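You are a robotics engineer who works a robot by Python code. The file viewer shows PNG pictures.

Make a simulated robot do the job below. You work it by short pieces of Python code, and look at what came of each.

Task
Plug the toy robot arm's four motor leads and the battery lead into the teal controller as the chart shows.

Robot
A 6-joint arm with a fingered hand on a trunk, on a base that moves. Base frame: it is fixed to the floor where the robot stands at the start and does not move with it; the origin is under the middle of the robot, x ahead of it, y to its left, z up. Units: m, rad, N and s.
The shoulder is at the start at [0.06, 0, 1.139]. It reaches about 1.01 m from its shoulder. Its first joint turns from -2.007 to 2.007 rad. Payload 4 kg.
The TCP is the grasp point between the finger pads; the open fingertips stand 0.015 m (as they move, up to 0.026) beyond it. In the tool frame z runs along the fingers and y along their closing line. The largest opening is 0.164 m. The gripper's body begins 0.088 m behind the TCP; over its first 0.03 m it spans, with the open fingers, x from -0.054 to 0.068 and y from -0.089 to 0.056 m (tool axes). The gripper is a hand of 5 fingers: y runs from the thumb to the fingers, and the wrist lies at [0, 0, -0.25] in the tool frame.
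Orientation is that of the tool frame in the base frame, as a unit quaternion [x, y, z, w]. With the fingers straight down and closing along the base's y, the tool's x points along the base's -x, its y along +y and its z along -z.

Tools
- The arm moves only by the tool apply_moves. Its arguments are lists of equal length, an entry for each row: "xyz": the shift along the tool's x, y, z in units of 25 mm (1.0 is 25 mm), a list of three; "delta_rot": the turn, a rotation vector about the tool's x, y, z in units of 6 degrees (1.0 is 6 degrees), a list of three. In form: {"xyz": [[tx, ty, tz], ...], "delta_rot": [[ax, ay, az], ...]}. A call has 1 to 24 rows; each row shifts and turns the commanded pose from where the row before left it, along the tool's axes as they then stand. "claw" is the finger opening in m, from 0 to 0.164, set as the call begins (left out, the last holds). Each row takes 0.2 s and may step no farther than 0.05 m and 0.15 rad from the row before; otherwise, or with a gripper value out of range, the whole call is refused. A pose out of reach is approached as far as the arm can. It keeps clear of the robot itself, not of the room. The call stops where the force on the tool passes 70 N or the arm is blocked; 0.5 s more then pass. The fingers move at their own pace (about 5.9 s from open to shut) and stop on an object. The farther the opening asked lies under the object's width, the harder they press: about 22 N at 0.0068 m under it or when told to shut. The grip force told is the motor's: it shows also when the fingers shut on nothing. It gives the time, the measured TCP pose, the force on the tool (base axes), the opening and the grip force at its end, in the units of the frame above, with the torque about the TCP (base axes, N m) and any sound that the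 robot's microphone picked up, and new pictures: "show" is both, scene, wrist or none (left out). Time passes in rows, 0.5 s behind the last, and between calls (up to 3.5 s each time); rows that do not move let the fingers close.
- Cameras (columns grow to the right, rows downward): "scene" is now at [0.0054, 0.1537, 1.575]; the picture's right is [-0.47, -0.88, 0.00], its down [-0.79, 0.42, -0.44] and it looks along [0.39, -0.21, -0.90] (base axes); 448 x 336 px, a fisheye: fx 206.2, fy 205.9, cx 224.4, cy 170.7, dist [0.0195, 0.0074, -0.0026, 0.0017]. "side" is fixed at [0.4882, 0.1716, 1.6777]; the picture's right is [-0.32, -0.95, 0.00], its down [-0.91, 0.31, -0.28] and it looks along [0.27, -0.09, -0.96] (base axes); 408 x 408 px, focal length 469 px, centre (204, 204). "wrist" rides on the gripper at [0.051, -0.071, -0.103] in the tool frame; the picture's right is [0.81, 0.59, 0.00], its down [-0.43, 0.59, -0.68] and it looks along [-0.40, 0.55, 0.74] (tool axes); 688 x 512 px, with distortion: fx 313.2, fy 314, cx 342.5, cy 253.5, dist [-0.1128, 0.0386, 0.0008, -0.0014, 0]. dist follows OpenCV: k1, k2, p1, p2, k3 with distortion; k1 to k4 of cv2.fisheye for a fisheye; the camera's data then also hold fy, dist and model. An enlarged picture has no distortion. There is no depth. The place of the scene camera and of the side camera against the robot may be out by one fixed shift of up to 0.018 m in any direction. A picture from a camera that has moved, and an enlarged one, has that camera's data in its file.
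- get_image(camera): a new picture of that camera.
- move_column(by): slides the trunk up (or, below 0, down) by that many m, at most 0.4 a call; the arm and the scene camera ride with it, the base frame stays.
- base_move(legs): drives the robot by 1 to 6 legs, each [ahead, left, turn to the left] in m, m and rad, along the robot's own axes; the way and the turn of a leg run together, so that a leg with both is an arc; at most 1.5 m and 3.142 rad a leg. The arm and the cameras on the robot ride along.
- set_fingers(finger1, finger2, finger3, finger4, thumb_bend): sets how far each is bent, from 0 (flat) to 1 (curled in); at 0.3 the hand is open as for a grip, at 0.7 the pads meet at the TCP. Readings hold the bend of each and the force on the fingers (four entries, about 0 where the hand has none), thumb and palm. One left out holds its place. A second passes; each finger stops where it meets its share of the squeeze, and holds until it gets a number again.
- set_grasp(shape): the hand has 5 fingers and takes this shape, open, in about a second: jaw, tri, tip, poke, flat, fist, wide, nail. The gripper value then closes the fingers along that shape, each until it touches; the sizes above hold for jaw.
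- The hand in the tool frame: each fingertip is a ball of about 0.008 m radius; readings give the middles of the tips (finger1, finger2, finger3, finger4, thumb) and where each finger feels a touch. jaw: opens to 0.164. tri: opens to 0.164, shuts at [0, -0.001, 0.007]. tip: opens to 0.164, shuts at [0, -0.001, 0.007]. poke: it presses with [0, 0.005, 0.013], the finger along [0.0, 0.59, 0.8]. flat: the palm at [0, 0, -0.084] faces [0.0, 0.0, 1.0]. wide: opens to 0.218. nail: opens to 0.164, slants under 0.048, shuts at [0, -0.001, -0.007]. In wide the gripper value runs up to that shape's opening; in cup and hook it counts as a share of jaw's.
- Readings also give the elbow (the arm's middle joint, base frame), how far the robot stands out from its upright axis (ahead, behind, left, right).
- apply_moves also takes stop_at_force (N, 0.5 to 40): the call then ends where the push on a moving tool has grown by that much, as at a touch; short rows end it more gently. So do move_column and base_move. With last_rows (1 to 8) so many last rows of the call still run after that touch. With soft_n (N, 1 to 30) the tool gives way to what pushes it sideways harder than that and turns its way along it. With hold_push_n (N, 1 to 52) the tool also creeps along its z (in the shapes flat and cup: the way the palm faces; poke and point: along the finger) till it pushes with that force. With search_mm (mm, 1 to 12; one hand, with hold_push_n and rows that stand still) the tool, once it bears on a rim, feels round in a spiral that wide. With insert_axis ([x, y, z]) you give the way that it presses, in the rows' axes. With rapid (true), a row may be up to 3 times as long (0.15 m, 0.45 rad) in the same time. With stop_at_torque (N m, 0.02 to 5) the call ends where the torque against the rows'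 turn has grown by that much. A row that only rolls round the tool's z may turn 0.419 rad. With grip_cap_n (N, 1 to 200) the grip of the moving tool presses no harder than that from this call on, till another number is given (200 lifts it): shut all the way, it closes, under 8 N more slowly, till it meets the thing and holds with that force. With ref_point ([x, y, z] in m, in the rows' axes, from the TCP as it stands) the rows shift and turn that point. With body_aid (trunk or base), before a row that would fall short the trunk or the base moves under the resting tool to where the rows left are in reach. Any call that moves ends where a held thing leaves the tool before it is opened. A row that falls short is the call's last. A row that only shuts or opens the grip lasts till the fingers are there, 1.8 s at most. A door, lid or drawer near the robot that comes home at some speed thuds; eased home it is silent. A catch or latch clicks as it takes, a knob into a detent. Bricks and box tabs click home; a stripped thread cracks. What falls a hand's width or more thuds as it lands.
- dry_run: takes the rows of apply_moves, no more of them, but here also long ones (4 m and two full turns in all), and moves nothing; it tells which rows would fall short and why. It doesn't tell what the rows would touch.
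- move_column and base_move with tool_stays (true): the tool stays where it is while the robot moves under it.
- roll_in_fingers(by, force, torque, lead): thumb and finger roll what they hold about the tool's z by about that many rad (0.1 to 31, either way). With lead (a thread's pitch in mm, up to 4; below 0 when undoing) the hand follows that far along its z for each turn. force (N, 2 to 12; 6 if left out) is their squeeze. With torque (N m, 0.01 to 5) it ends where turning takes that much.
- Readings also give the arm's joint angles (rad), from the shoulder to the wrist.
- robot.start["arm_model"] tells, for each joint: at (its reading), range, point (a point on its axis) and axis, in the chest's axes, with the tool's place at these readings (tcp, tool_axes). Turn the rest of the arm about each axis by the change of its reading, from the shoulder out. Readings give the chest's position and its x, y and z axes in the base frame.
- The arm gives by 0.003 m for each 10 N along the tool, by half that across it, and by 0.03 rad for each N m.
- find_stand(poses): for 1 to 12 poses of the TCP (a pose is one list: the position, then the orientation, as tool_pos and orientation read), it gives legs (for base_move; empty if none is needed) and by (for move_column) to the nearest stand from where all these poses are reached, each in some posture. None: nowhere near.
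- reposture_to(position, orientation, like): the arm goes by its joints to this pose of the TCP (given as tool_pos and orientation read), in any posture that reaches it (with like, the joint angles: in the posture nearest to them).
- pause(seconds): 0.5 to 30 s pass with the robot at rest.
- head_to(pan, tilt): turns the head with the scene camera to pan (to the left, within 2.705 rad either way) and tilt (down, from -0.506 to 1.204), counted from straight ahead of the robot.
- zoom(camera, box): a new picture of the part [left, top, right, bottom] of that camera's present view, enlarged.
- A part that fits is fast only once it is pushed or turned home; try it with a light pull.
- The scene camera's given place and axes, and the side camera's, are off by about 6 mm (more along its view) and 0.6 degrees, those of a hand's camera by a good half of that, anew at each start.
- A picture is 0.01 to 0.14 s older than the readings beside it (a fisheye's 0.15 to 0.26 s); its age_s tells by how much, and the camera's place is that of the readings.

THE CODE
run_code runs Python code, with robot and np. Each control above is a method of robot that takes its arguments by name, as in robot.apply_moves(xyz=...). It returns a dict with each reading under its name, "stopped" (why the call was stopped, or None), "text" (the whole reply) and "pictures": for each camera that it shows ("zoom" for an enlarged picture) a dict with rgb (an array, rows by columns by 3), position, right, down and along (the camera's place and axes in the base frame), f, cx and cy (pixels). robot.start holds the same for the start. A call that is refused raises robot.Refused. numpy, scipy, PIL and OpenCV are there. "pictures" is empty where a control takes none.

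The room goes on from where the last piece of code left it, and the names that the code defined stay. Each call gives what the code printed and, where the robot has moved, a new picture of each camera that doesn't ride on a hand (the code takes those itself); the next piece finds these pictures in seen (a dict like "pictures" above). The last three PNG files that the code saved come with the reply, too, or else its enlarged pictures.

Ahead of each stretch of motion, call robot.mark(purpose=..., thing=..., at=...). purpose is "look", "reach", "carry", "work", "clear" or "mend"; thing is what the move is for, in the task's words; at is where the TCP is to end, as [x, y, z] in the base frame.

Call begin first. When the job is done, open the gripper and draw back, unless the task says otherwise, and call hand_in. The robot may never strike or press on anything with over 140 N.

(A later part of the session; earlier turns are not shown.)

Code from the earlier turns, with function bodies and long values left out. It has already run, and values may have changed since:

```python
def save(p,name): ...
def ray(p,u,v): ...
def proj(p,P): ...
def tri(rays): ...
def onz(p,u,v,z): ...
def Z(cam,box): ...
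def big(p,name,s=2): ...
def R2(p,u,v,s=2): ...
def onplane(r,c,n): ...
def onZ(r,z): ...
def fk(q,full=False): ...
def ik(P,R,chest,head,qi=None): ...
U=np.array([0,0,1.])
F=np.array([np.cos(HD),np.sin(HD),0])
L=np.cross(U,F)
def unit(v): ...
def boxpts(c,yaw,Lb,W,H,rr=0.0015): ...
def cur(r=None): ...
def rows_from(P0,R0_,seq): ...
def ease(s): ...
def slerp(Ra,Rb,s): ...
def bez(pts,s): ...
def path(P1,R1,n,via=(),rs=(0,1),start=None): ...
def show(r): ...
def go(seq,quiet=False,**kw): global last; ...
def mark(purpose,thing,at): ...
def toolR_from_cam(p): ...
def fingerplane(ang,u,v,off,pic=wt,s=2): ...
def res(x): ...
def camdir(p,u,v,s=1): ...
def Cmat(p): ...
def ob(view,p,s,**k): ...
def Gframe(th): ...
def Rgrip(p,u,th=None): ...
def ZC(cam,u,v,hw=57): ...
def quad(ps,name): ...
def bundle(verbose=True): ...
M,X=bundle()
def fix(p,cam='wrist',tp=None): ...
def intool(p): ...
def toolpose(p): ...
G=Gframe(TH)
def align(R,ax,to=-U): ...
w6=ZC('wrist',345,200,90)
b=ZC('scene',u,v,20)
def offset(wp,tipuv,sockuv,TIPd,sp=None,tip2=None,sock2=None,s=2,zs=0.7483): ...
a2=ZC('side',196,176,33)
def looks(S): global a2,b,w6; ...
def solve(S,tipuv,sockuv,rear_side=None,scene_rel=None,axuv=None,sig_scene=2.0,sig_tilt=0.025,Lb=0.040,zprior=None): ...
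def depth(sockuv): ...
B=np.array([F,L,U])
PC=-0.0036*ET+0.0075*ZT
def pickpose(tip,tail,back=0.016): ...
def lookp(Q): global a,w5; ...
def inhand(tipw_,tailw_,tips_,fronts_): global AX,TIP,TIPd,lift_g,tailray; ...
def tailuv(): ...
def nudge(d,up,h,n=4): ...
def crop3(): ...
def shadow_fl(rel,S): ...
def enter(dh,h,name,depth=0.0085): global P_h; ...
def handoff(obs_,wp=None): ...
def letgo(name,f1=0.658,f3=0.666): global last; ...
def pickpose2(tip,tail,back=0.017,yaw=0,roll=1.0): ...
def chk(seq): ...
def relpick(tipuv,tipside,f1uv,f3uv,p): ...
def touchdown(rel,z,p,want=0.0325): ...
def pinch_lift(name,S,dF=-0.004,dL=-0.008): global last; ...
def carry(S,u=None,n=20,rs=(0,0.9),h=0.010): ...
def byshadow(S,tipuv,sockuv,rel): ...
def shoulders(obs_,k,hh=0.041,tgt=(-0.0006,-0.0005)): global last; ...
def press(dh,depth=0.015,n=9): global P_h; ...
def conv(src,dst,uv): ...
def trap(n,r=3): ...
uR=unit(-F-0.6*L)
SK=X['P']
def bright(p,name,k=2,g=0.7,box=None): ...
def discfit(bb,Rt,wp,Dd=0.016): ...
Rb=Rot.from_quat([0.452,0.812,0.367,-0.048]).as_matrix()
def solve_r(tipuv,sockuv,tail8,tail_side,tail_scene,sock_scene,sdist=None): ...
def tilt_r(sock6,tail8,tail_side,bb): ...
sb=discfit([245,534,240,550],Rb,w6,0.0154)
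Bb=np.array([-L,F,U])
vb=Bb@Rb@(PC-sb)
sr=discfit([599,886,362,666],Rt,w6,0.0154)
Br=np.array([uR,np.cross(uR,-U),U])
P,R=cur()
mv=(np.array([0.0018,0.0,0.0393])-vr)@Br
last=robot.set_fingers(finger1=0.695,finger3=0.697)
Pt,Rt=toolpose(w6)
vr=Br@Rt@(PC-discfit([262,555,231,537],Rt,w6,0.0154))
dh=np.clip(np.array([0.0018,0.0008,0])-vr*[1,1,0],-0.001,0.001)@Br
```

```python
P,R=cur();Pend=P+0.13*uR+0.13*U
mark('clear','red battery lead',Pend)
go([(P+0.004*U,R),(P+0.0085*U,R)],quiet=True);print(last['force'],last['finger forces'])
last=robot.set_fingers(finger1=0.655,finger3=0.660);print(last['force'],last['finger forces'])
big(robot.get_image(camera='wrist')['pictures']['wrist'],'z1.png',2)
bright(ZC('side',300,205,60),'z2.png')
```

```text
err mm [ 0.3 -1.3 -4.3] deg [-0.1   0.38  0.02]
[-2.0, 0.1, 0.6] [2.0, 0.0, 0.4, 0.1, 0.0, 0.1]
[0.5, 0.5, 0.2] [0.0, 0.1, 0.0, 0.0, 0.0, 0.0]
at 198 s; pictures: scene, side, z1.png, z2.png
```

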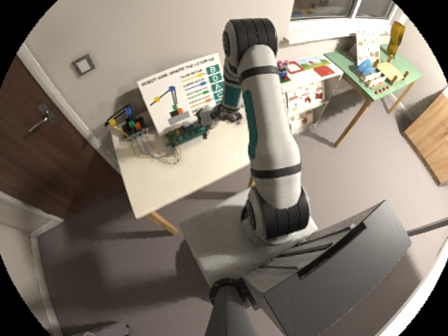

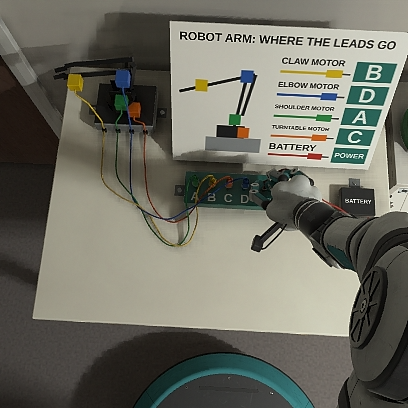

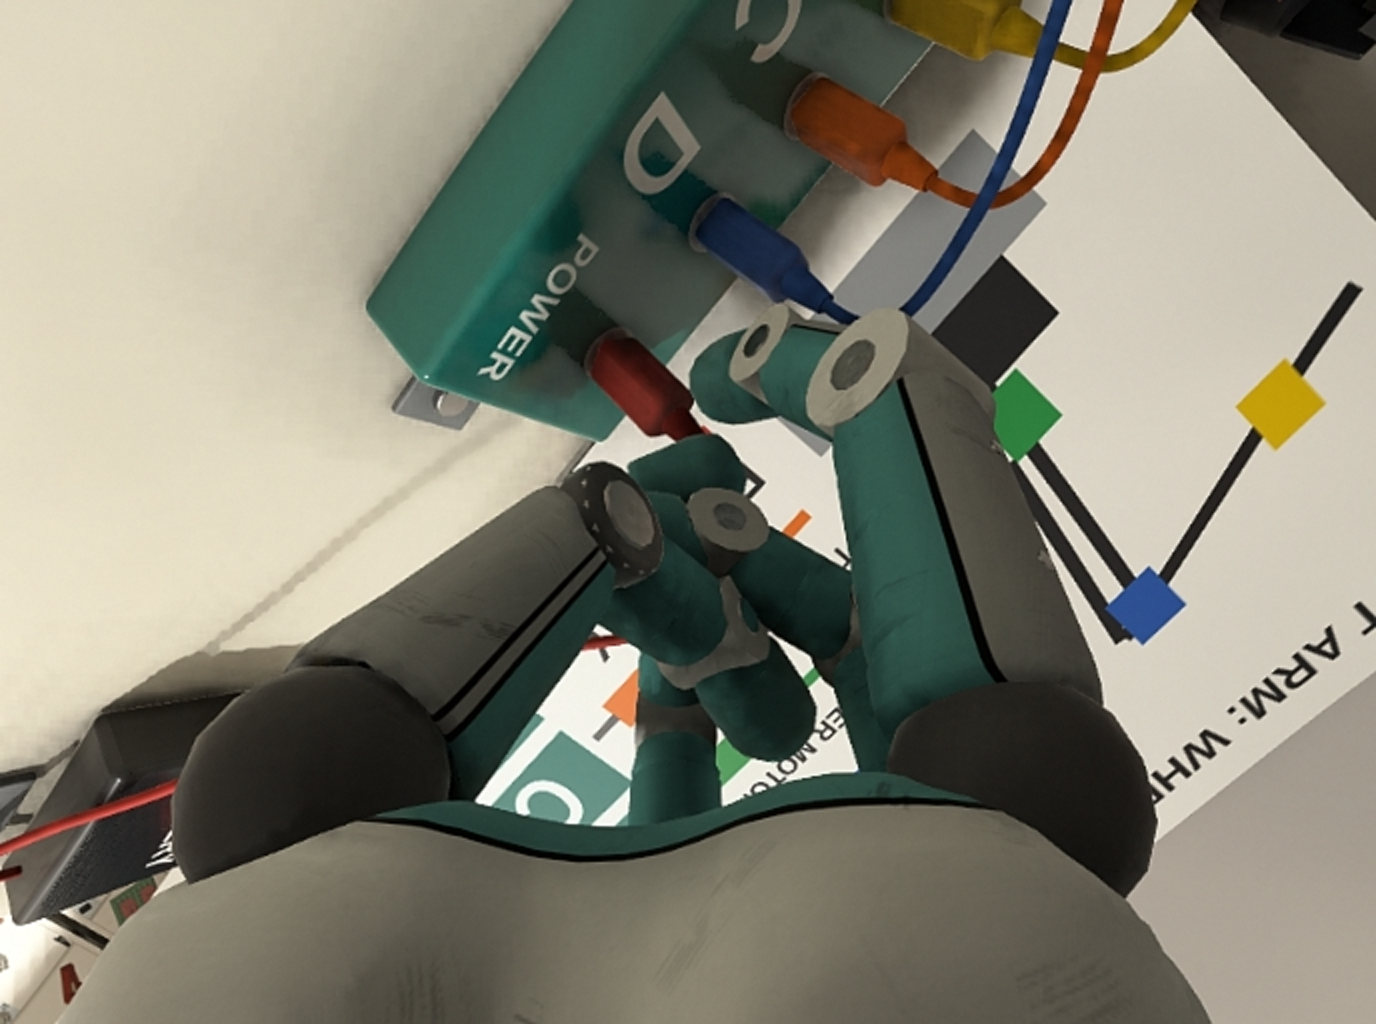

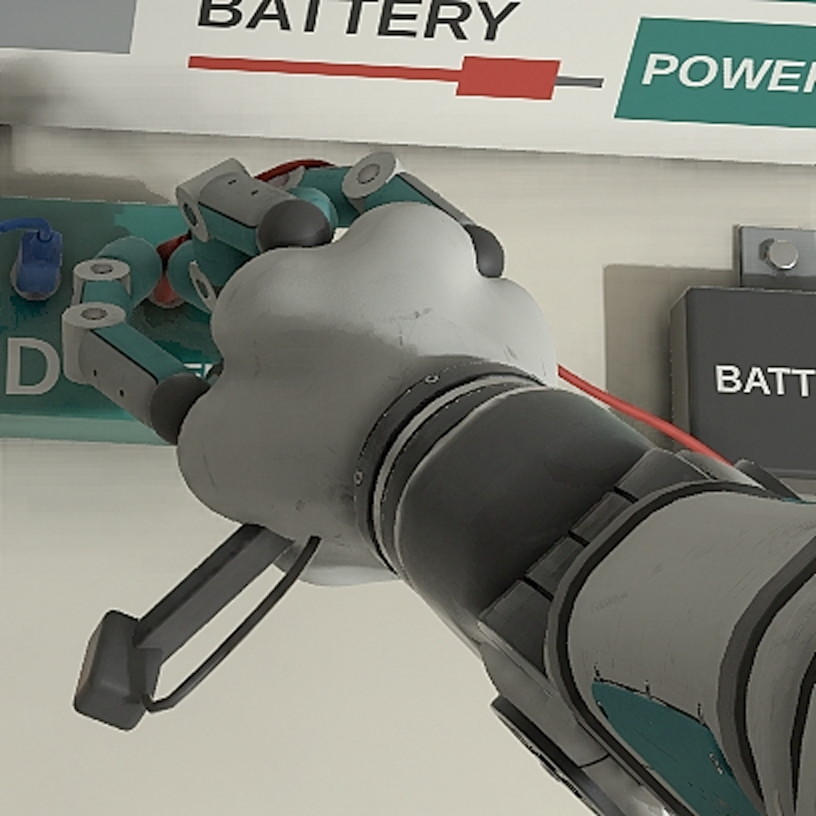

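```python
P,R=cur();ub=unit(-F-0.3*L)
go([(P+s*0.045*ub+(0.006*s+0.010*s*s)*U,R) for s in np.linspace(0.1,1,10)],stop_at_force=3,quiet=True);print(last['stopped'],last['force'],last['finger forces'])
big(robot.get_image(camera='wrist')['pictures']['wrist'],'z1.png',2)
bright(ZC('side',300,205,60),'z2.png')
```

```text
err mm [-1.9 -0.2  0.6] deg [0. 0. 0.]
None [0.2, 0.6, -0.3] [0.0, 0.0, 0.1, 0.0, 0.0, 0.1]
at 200 s; pictures: scene, side, z1.png, z2.png
```

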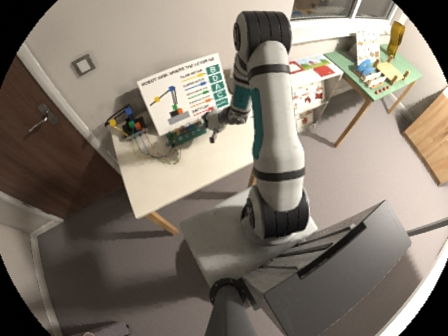

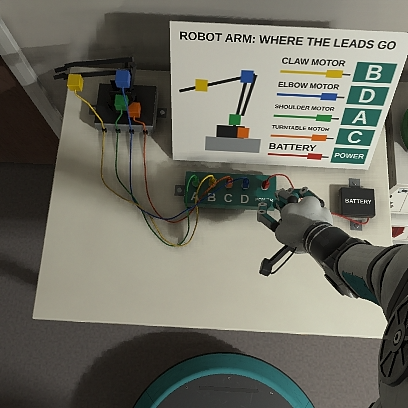

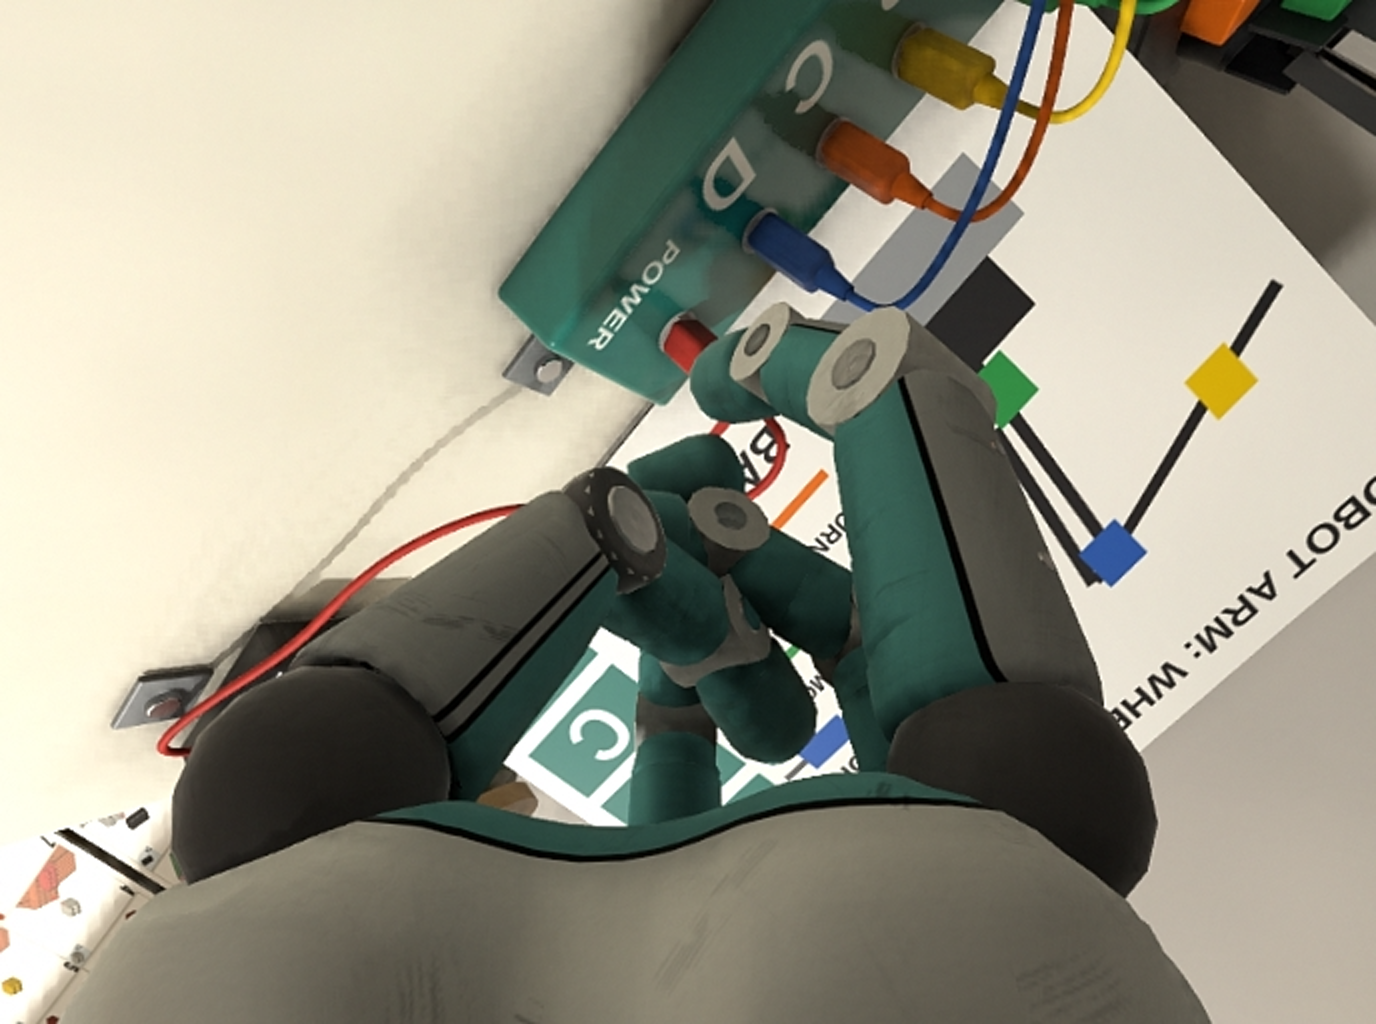

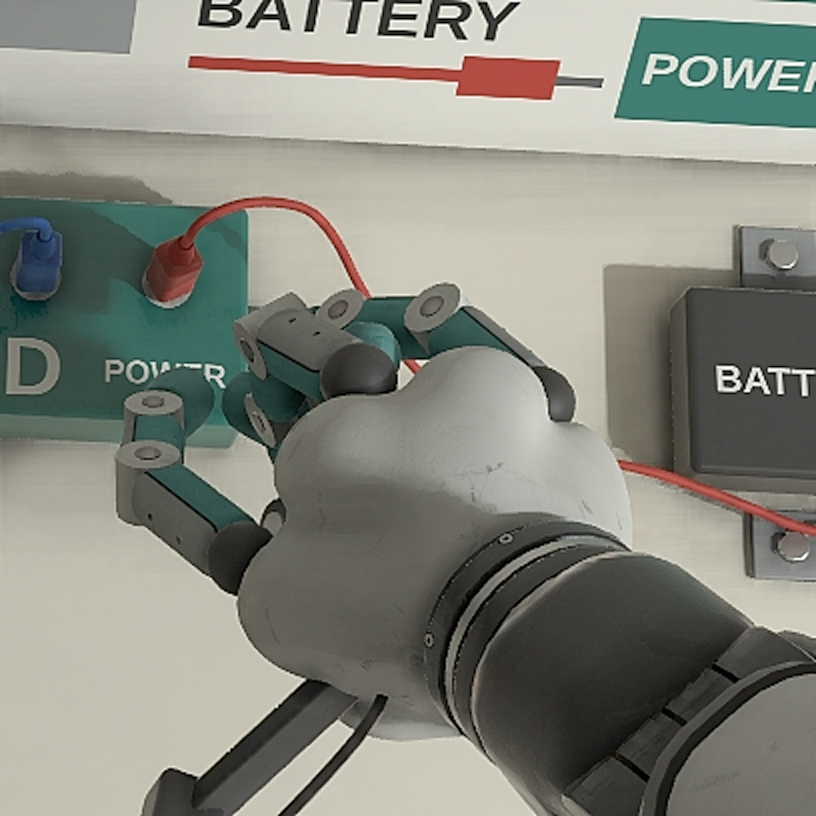

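```python
P,R=cur();seq=path(Pend,R,9);chk(seq);go(seq,quiet=True)
last=robot.set_fingers(finger1=0.3,finger3=0.3,finger4=0.3);print(last['bend'],last['finger forces'])
last=robot.set_fingers(finger2=0.3,thumb_bend=0.3);print(last['bend'],last['finger forces'],last['gripper_width'])
bright(ZC('side',230,170,75),'z2.png',2,0.85)
sc=robot.get_image(camera='scene')['pictures']['scene'];u,v=proj(fix(sc,'scene'),X['C']+0.015*U)[0];big(ZC('scene',u,v,14),'z3.png',2)
big(robot.get_image(camera='wrist')['pictures']['wrist'],'z1.png',2)
```

```text
every row is in reach max rot 0.0 max step 0.02405218143412986
err mm [ 2.2  0.8 -0.8] deg [0. 0. 0.]
[0.45, 0.91, 0.46, 0.59, 1.0] [0.0, 0.1, 0.0, 0.1, 0.0, 0.0]
[0.3, 0.66, 0.3, 0.33, 0.7] [0.0, 0.0, 0.1, 0.0, 0.0, 0.0] 0.0719
at 205 s; pictures: scene, side, z2.png, z3.png, z1.png
```

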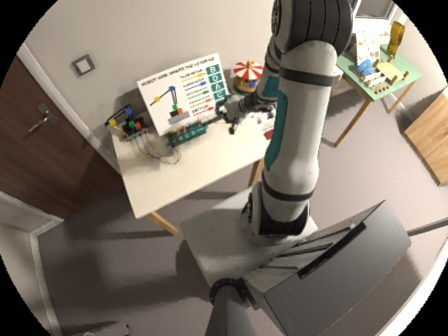

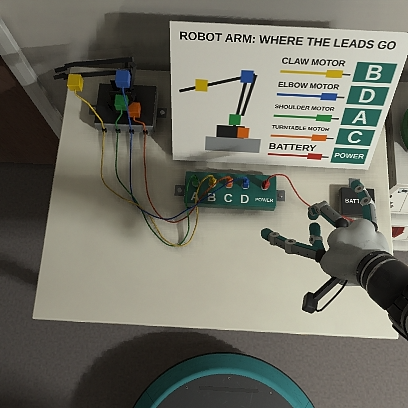

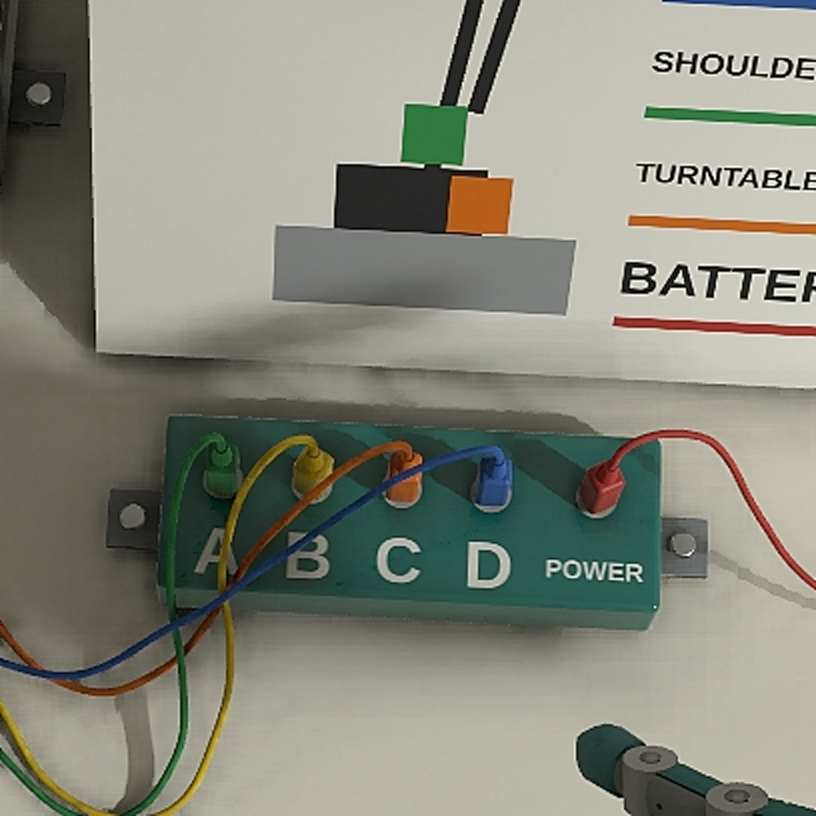

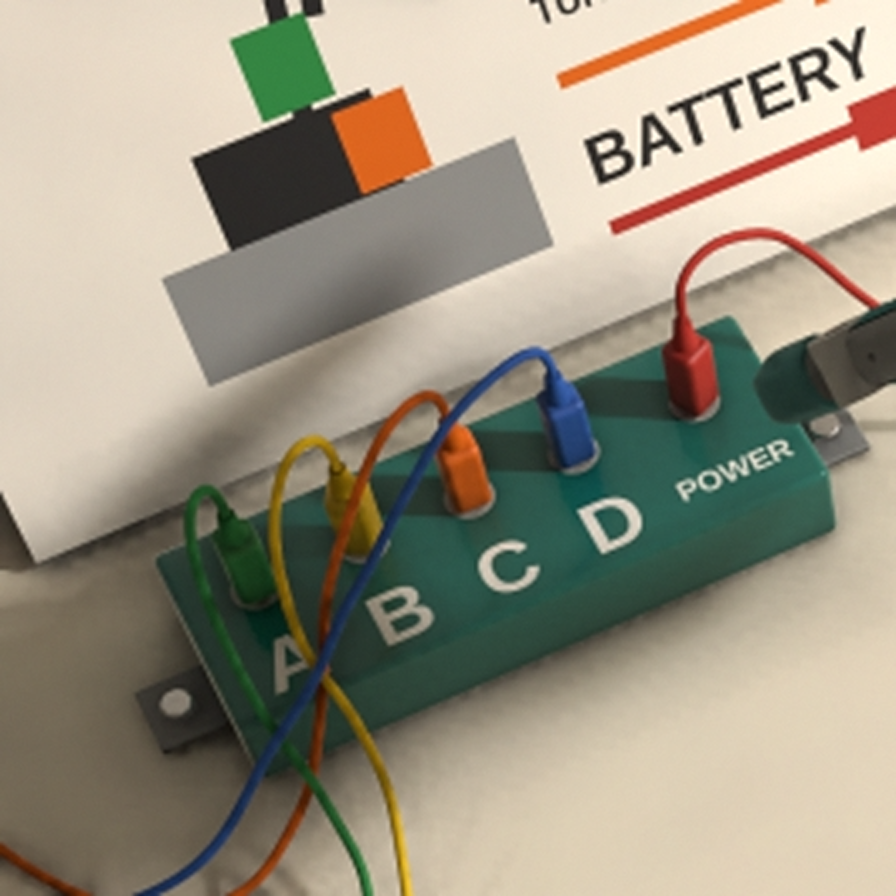

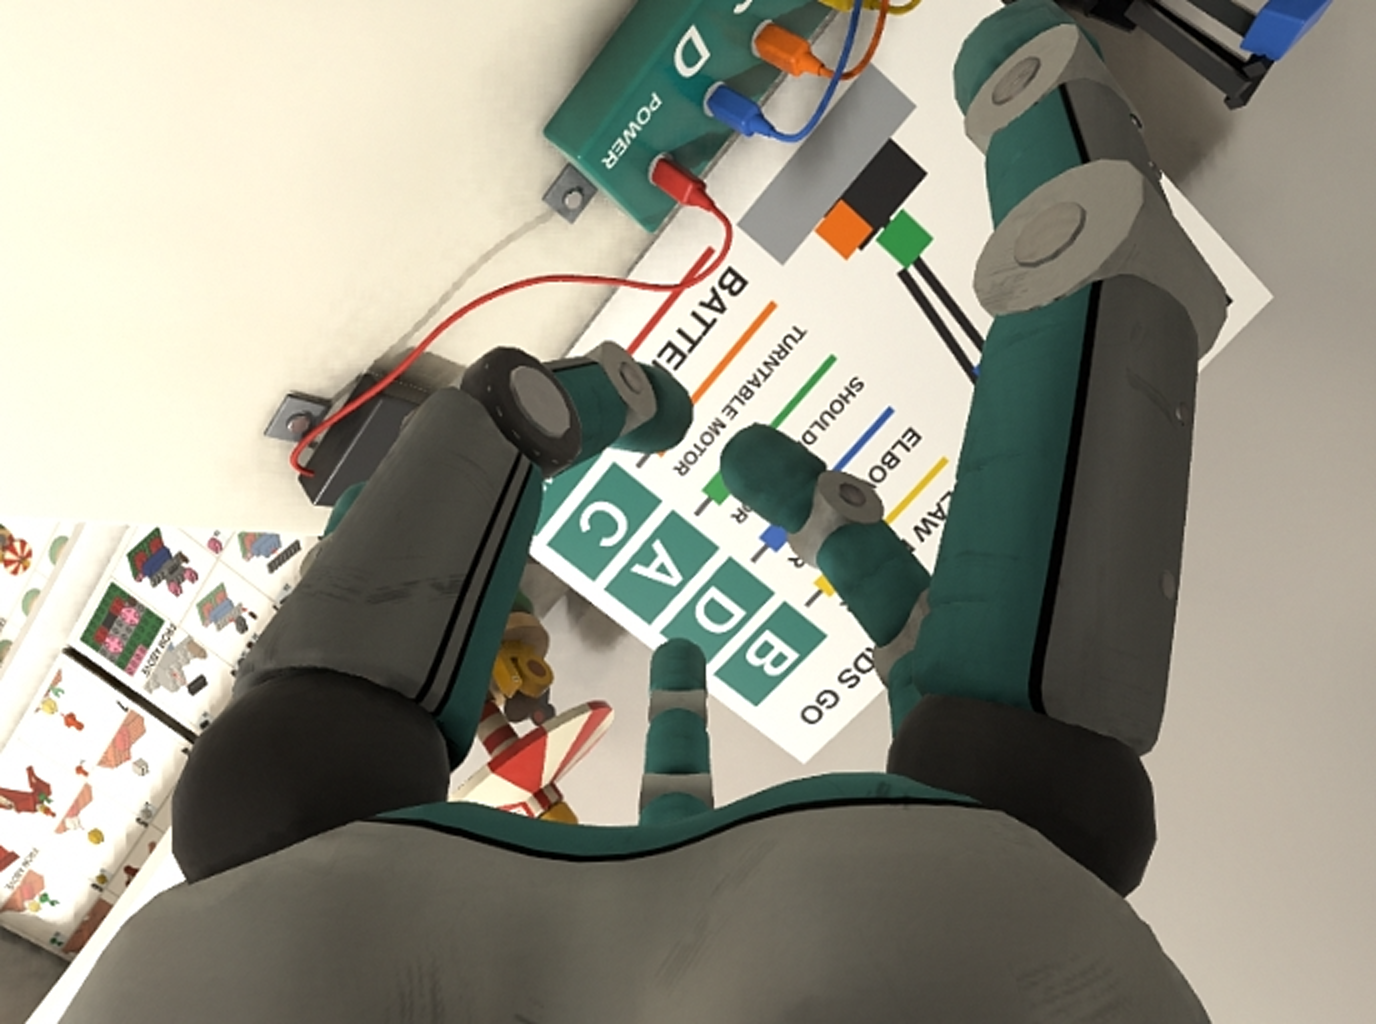

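```python
last=robot.pause(seconds=1.5);print(last['bend'],last['gripper_width'],last['force'],last.get('heard'))
big(ZC('wrist',370,56,55),'z1.png',2)
big(ZC('side',280,100,98),'z2.png',2)
```

```text
[0.3, 0.33, 0.3, 0.3, 0.31] 0.0904 [0.0, 0.6, -0.6] None
at 206 s; pictures: scene, side, z1.png, z2.png
```

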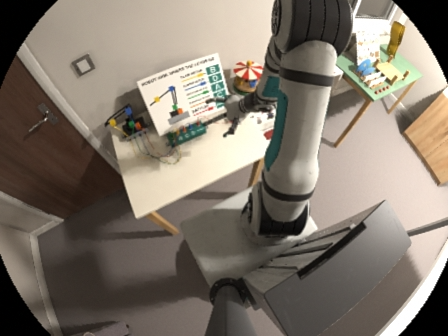

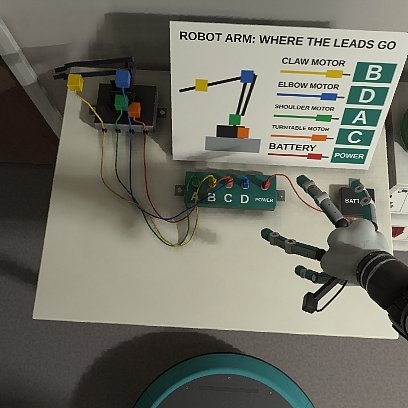

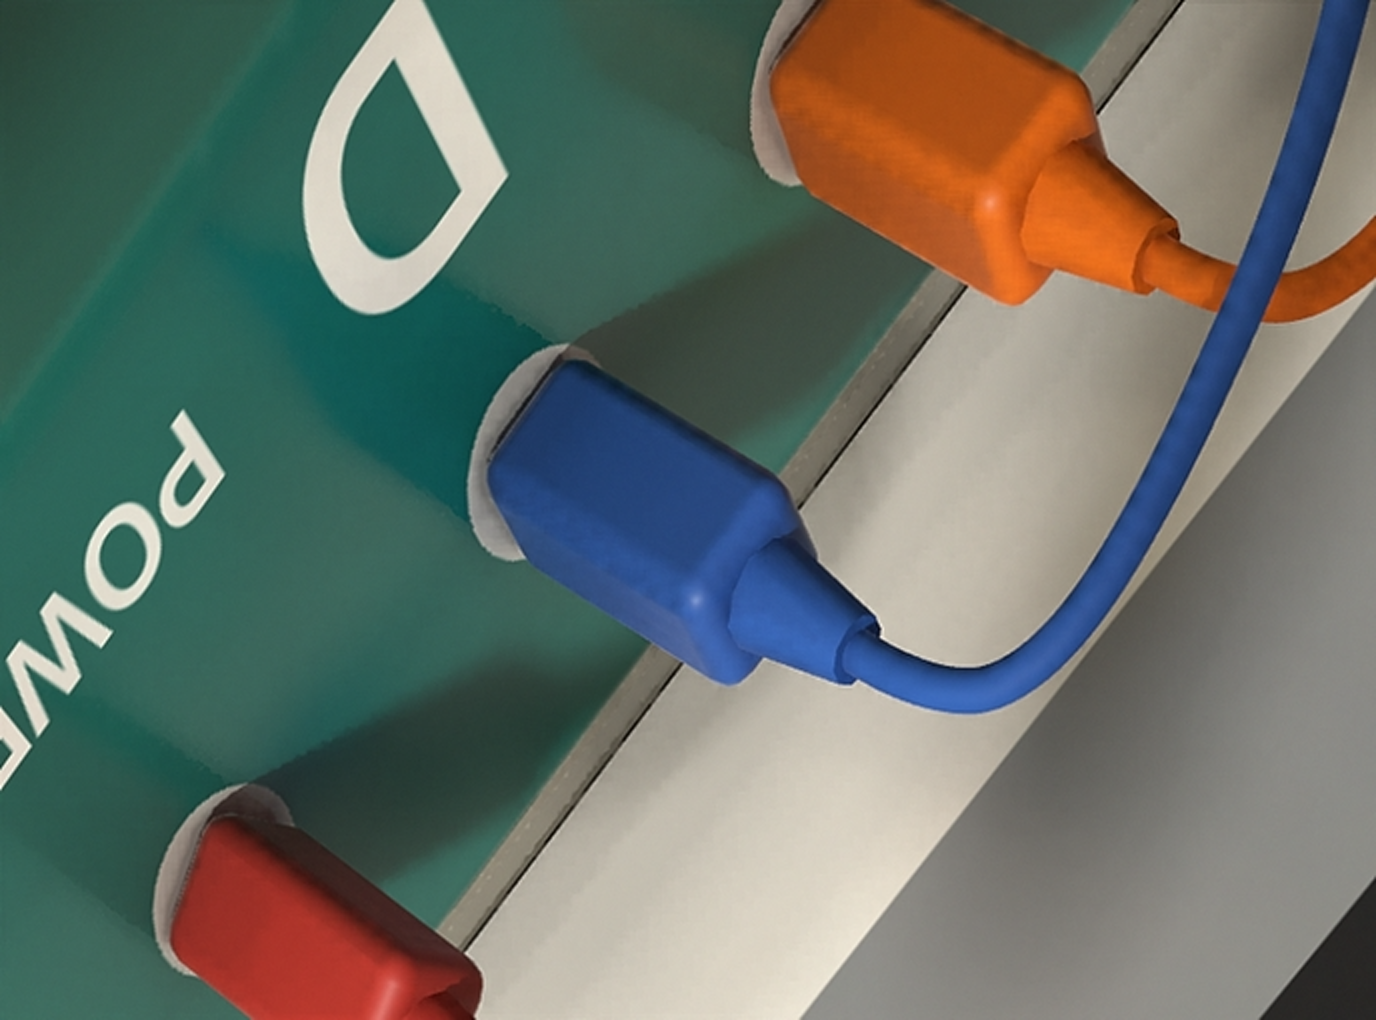

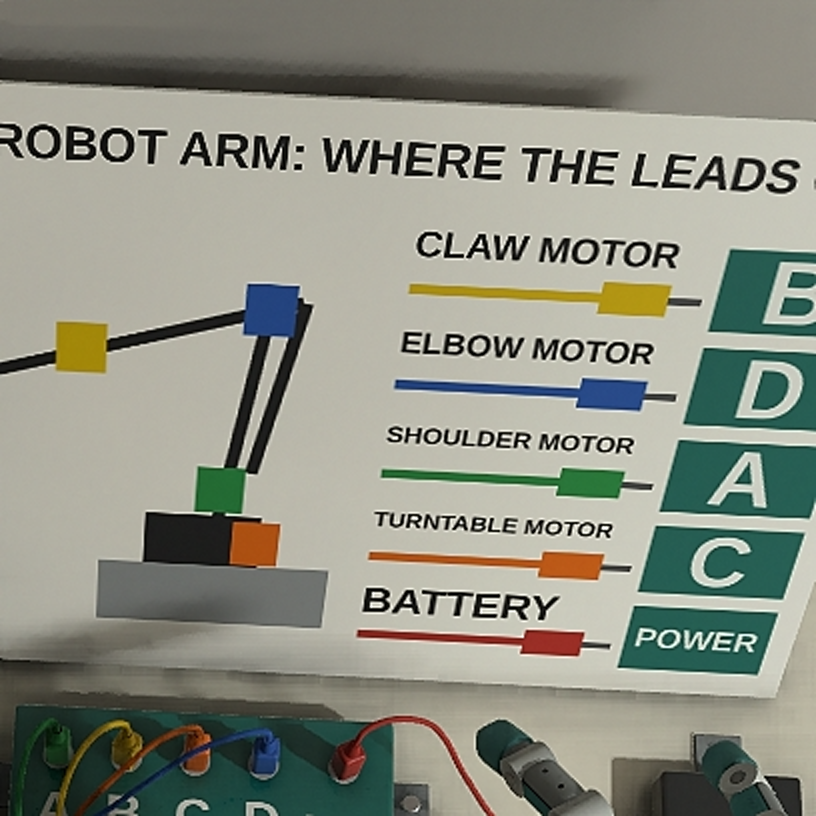

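Request:
hand_in()

```text
Handed in.
```

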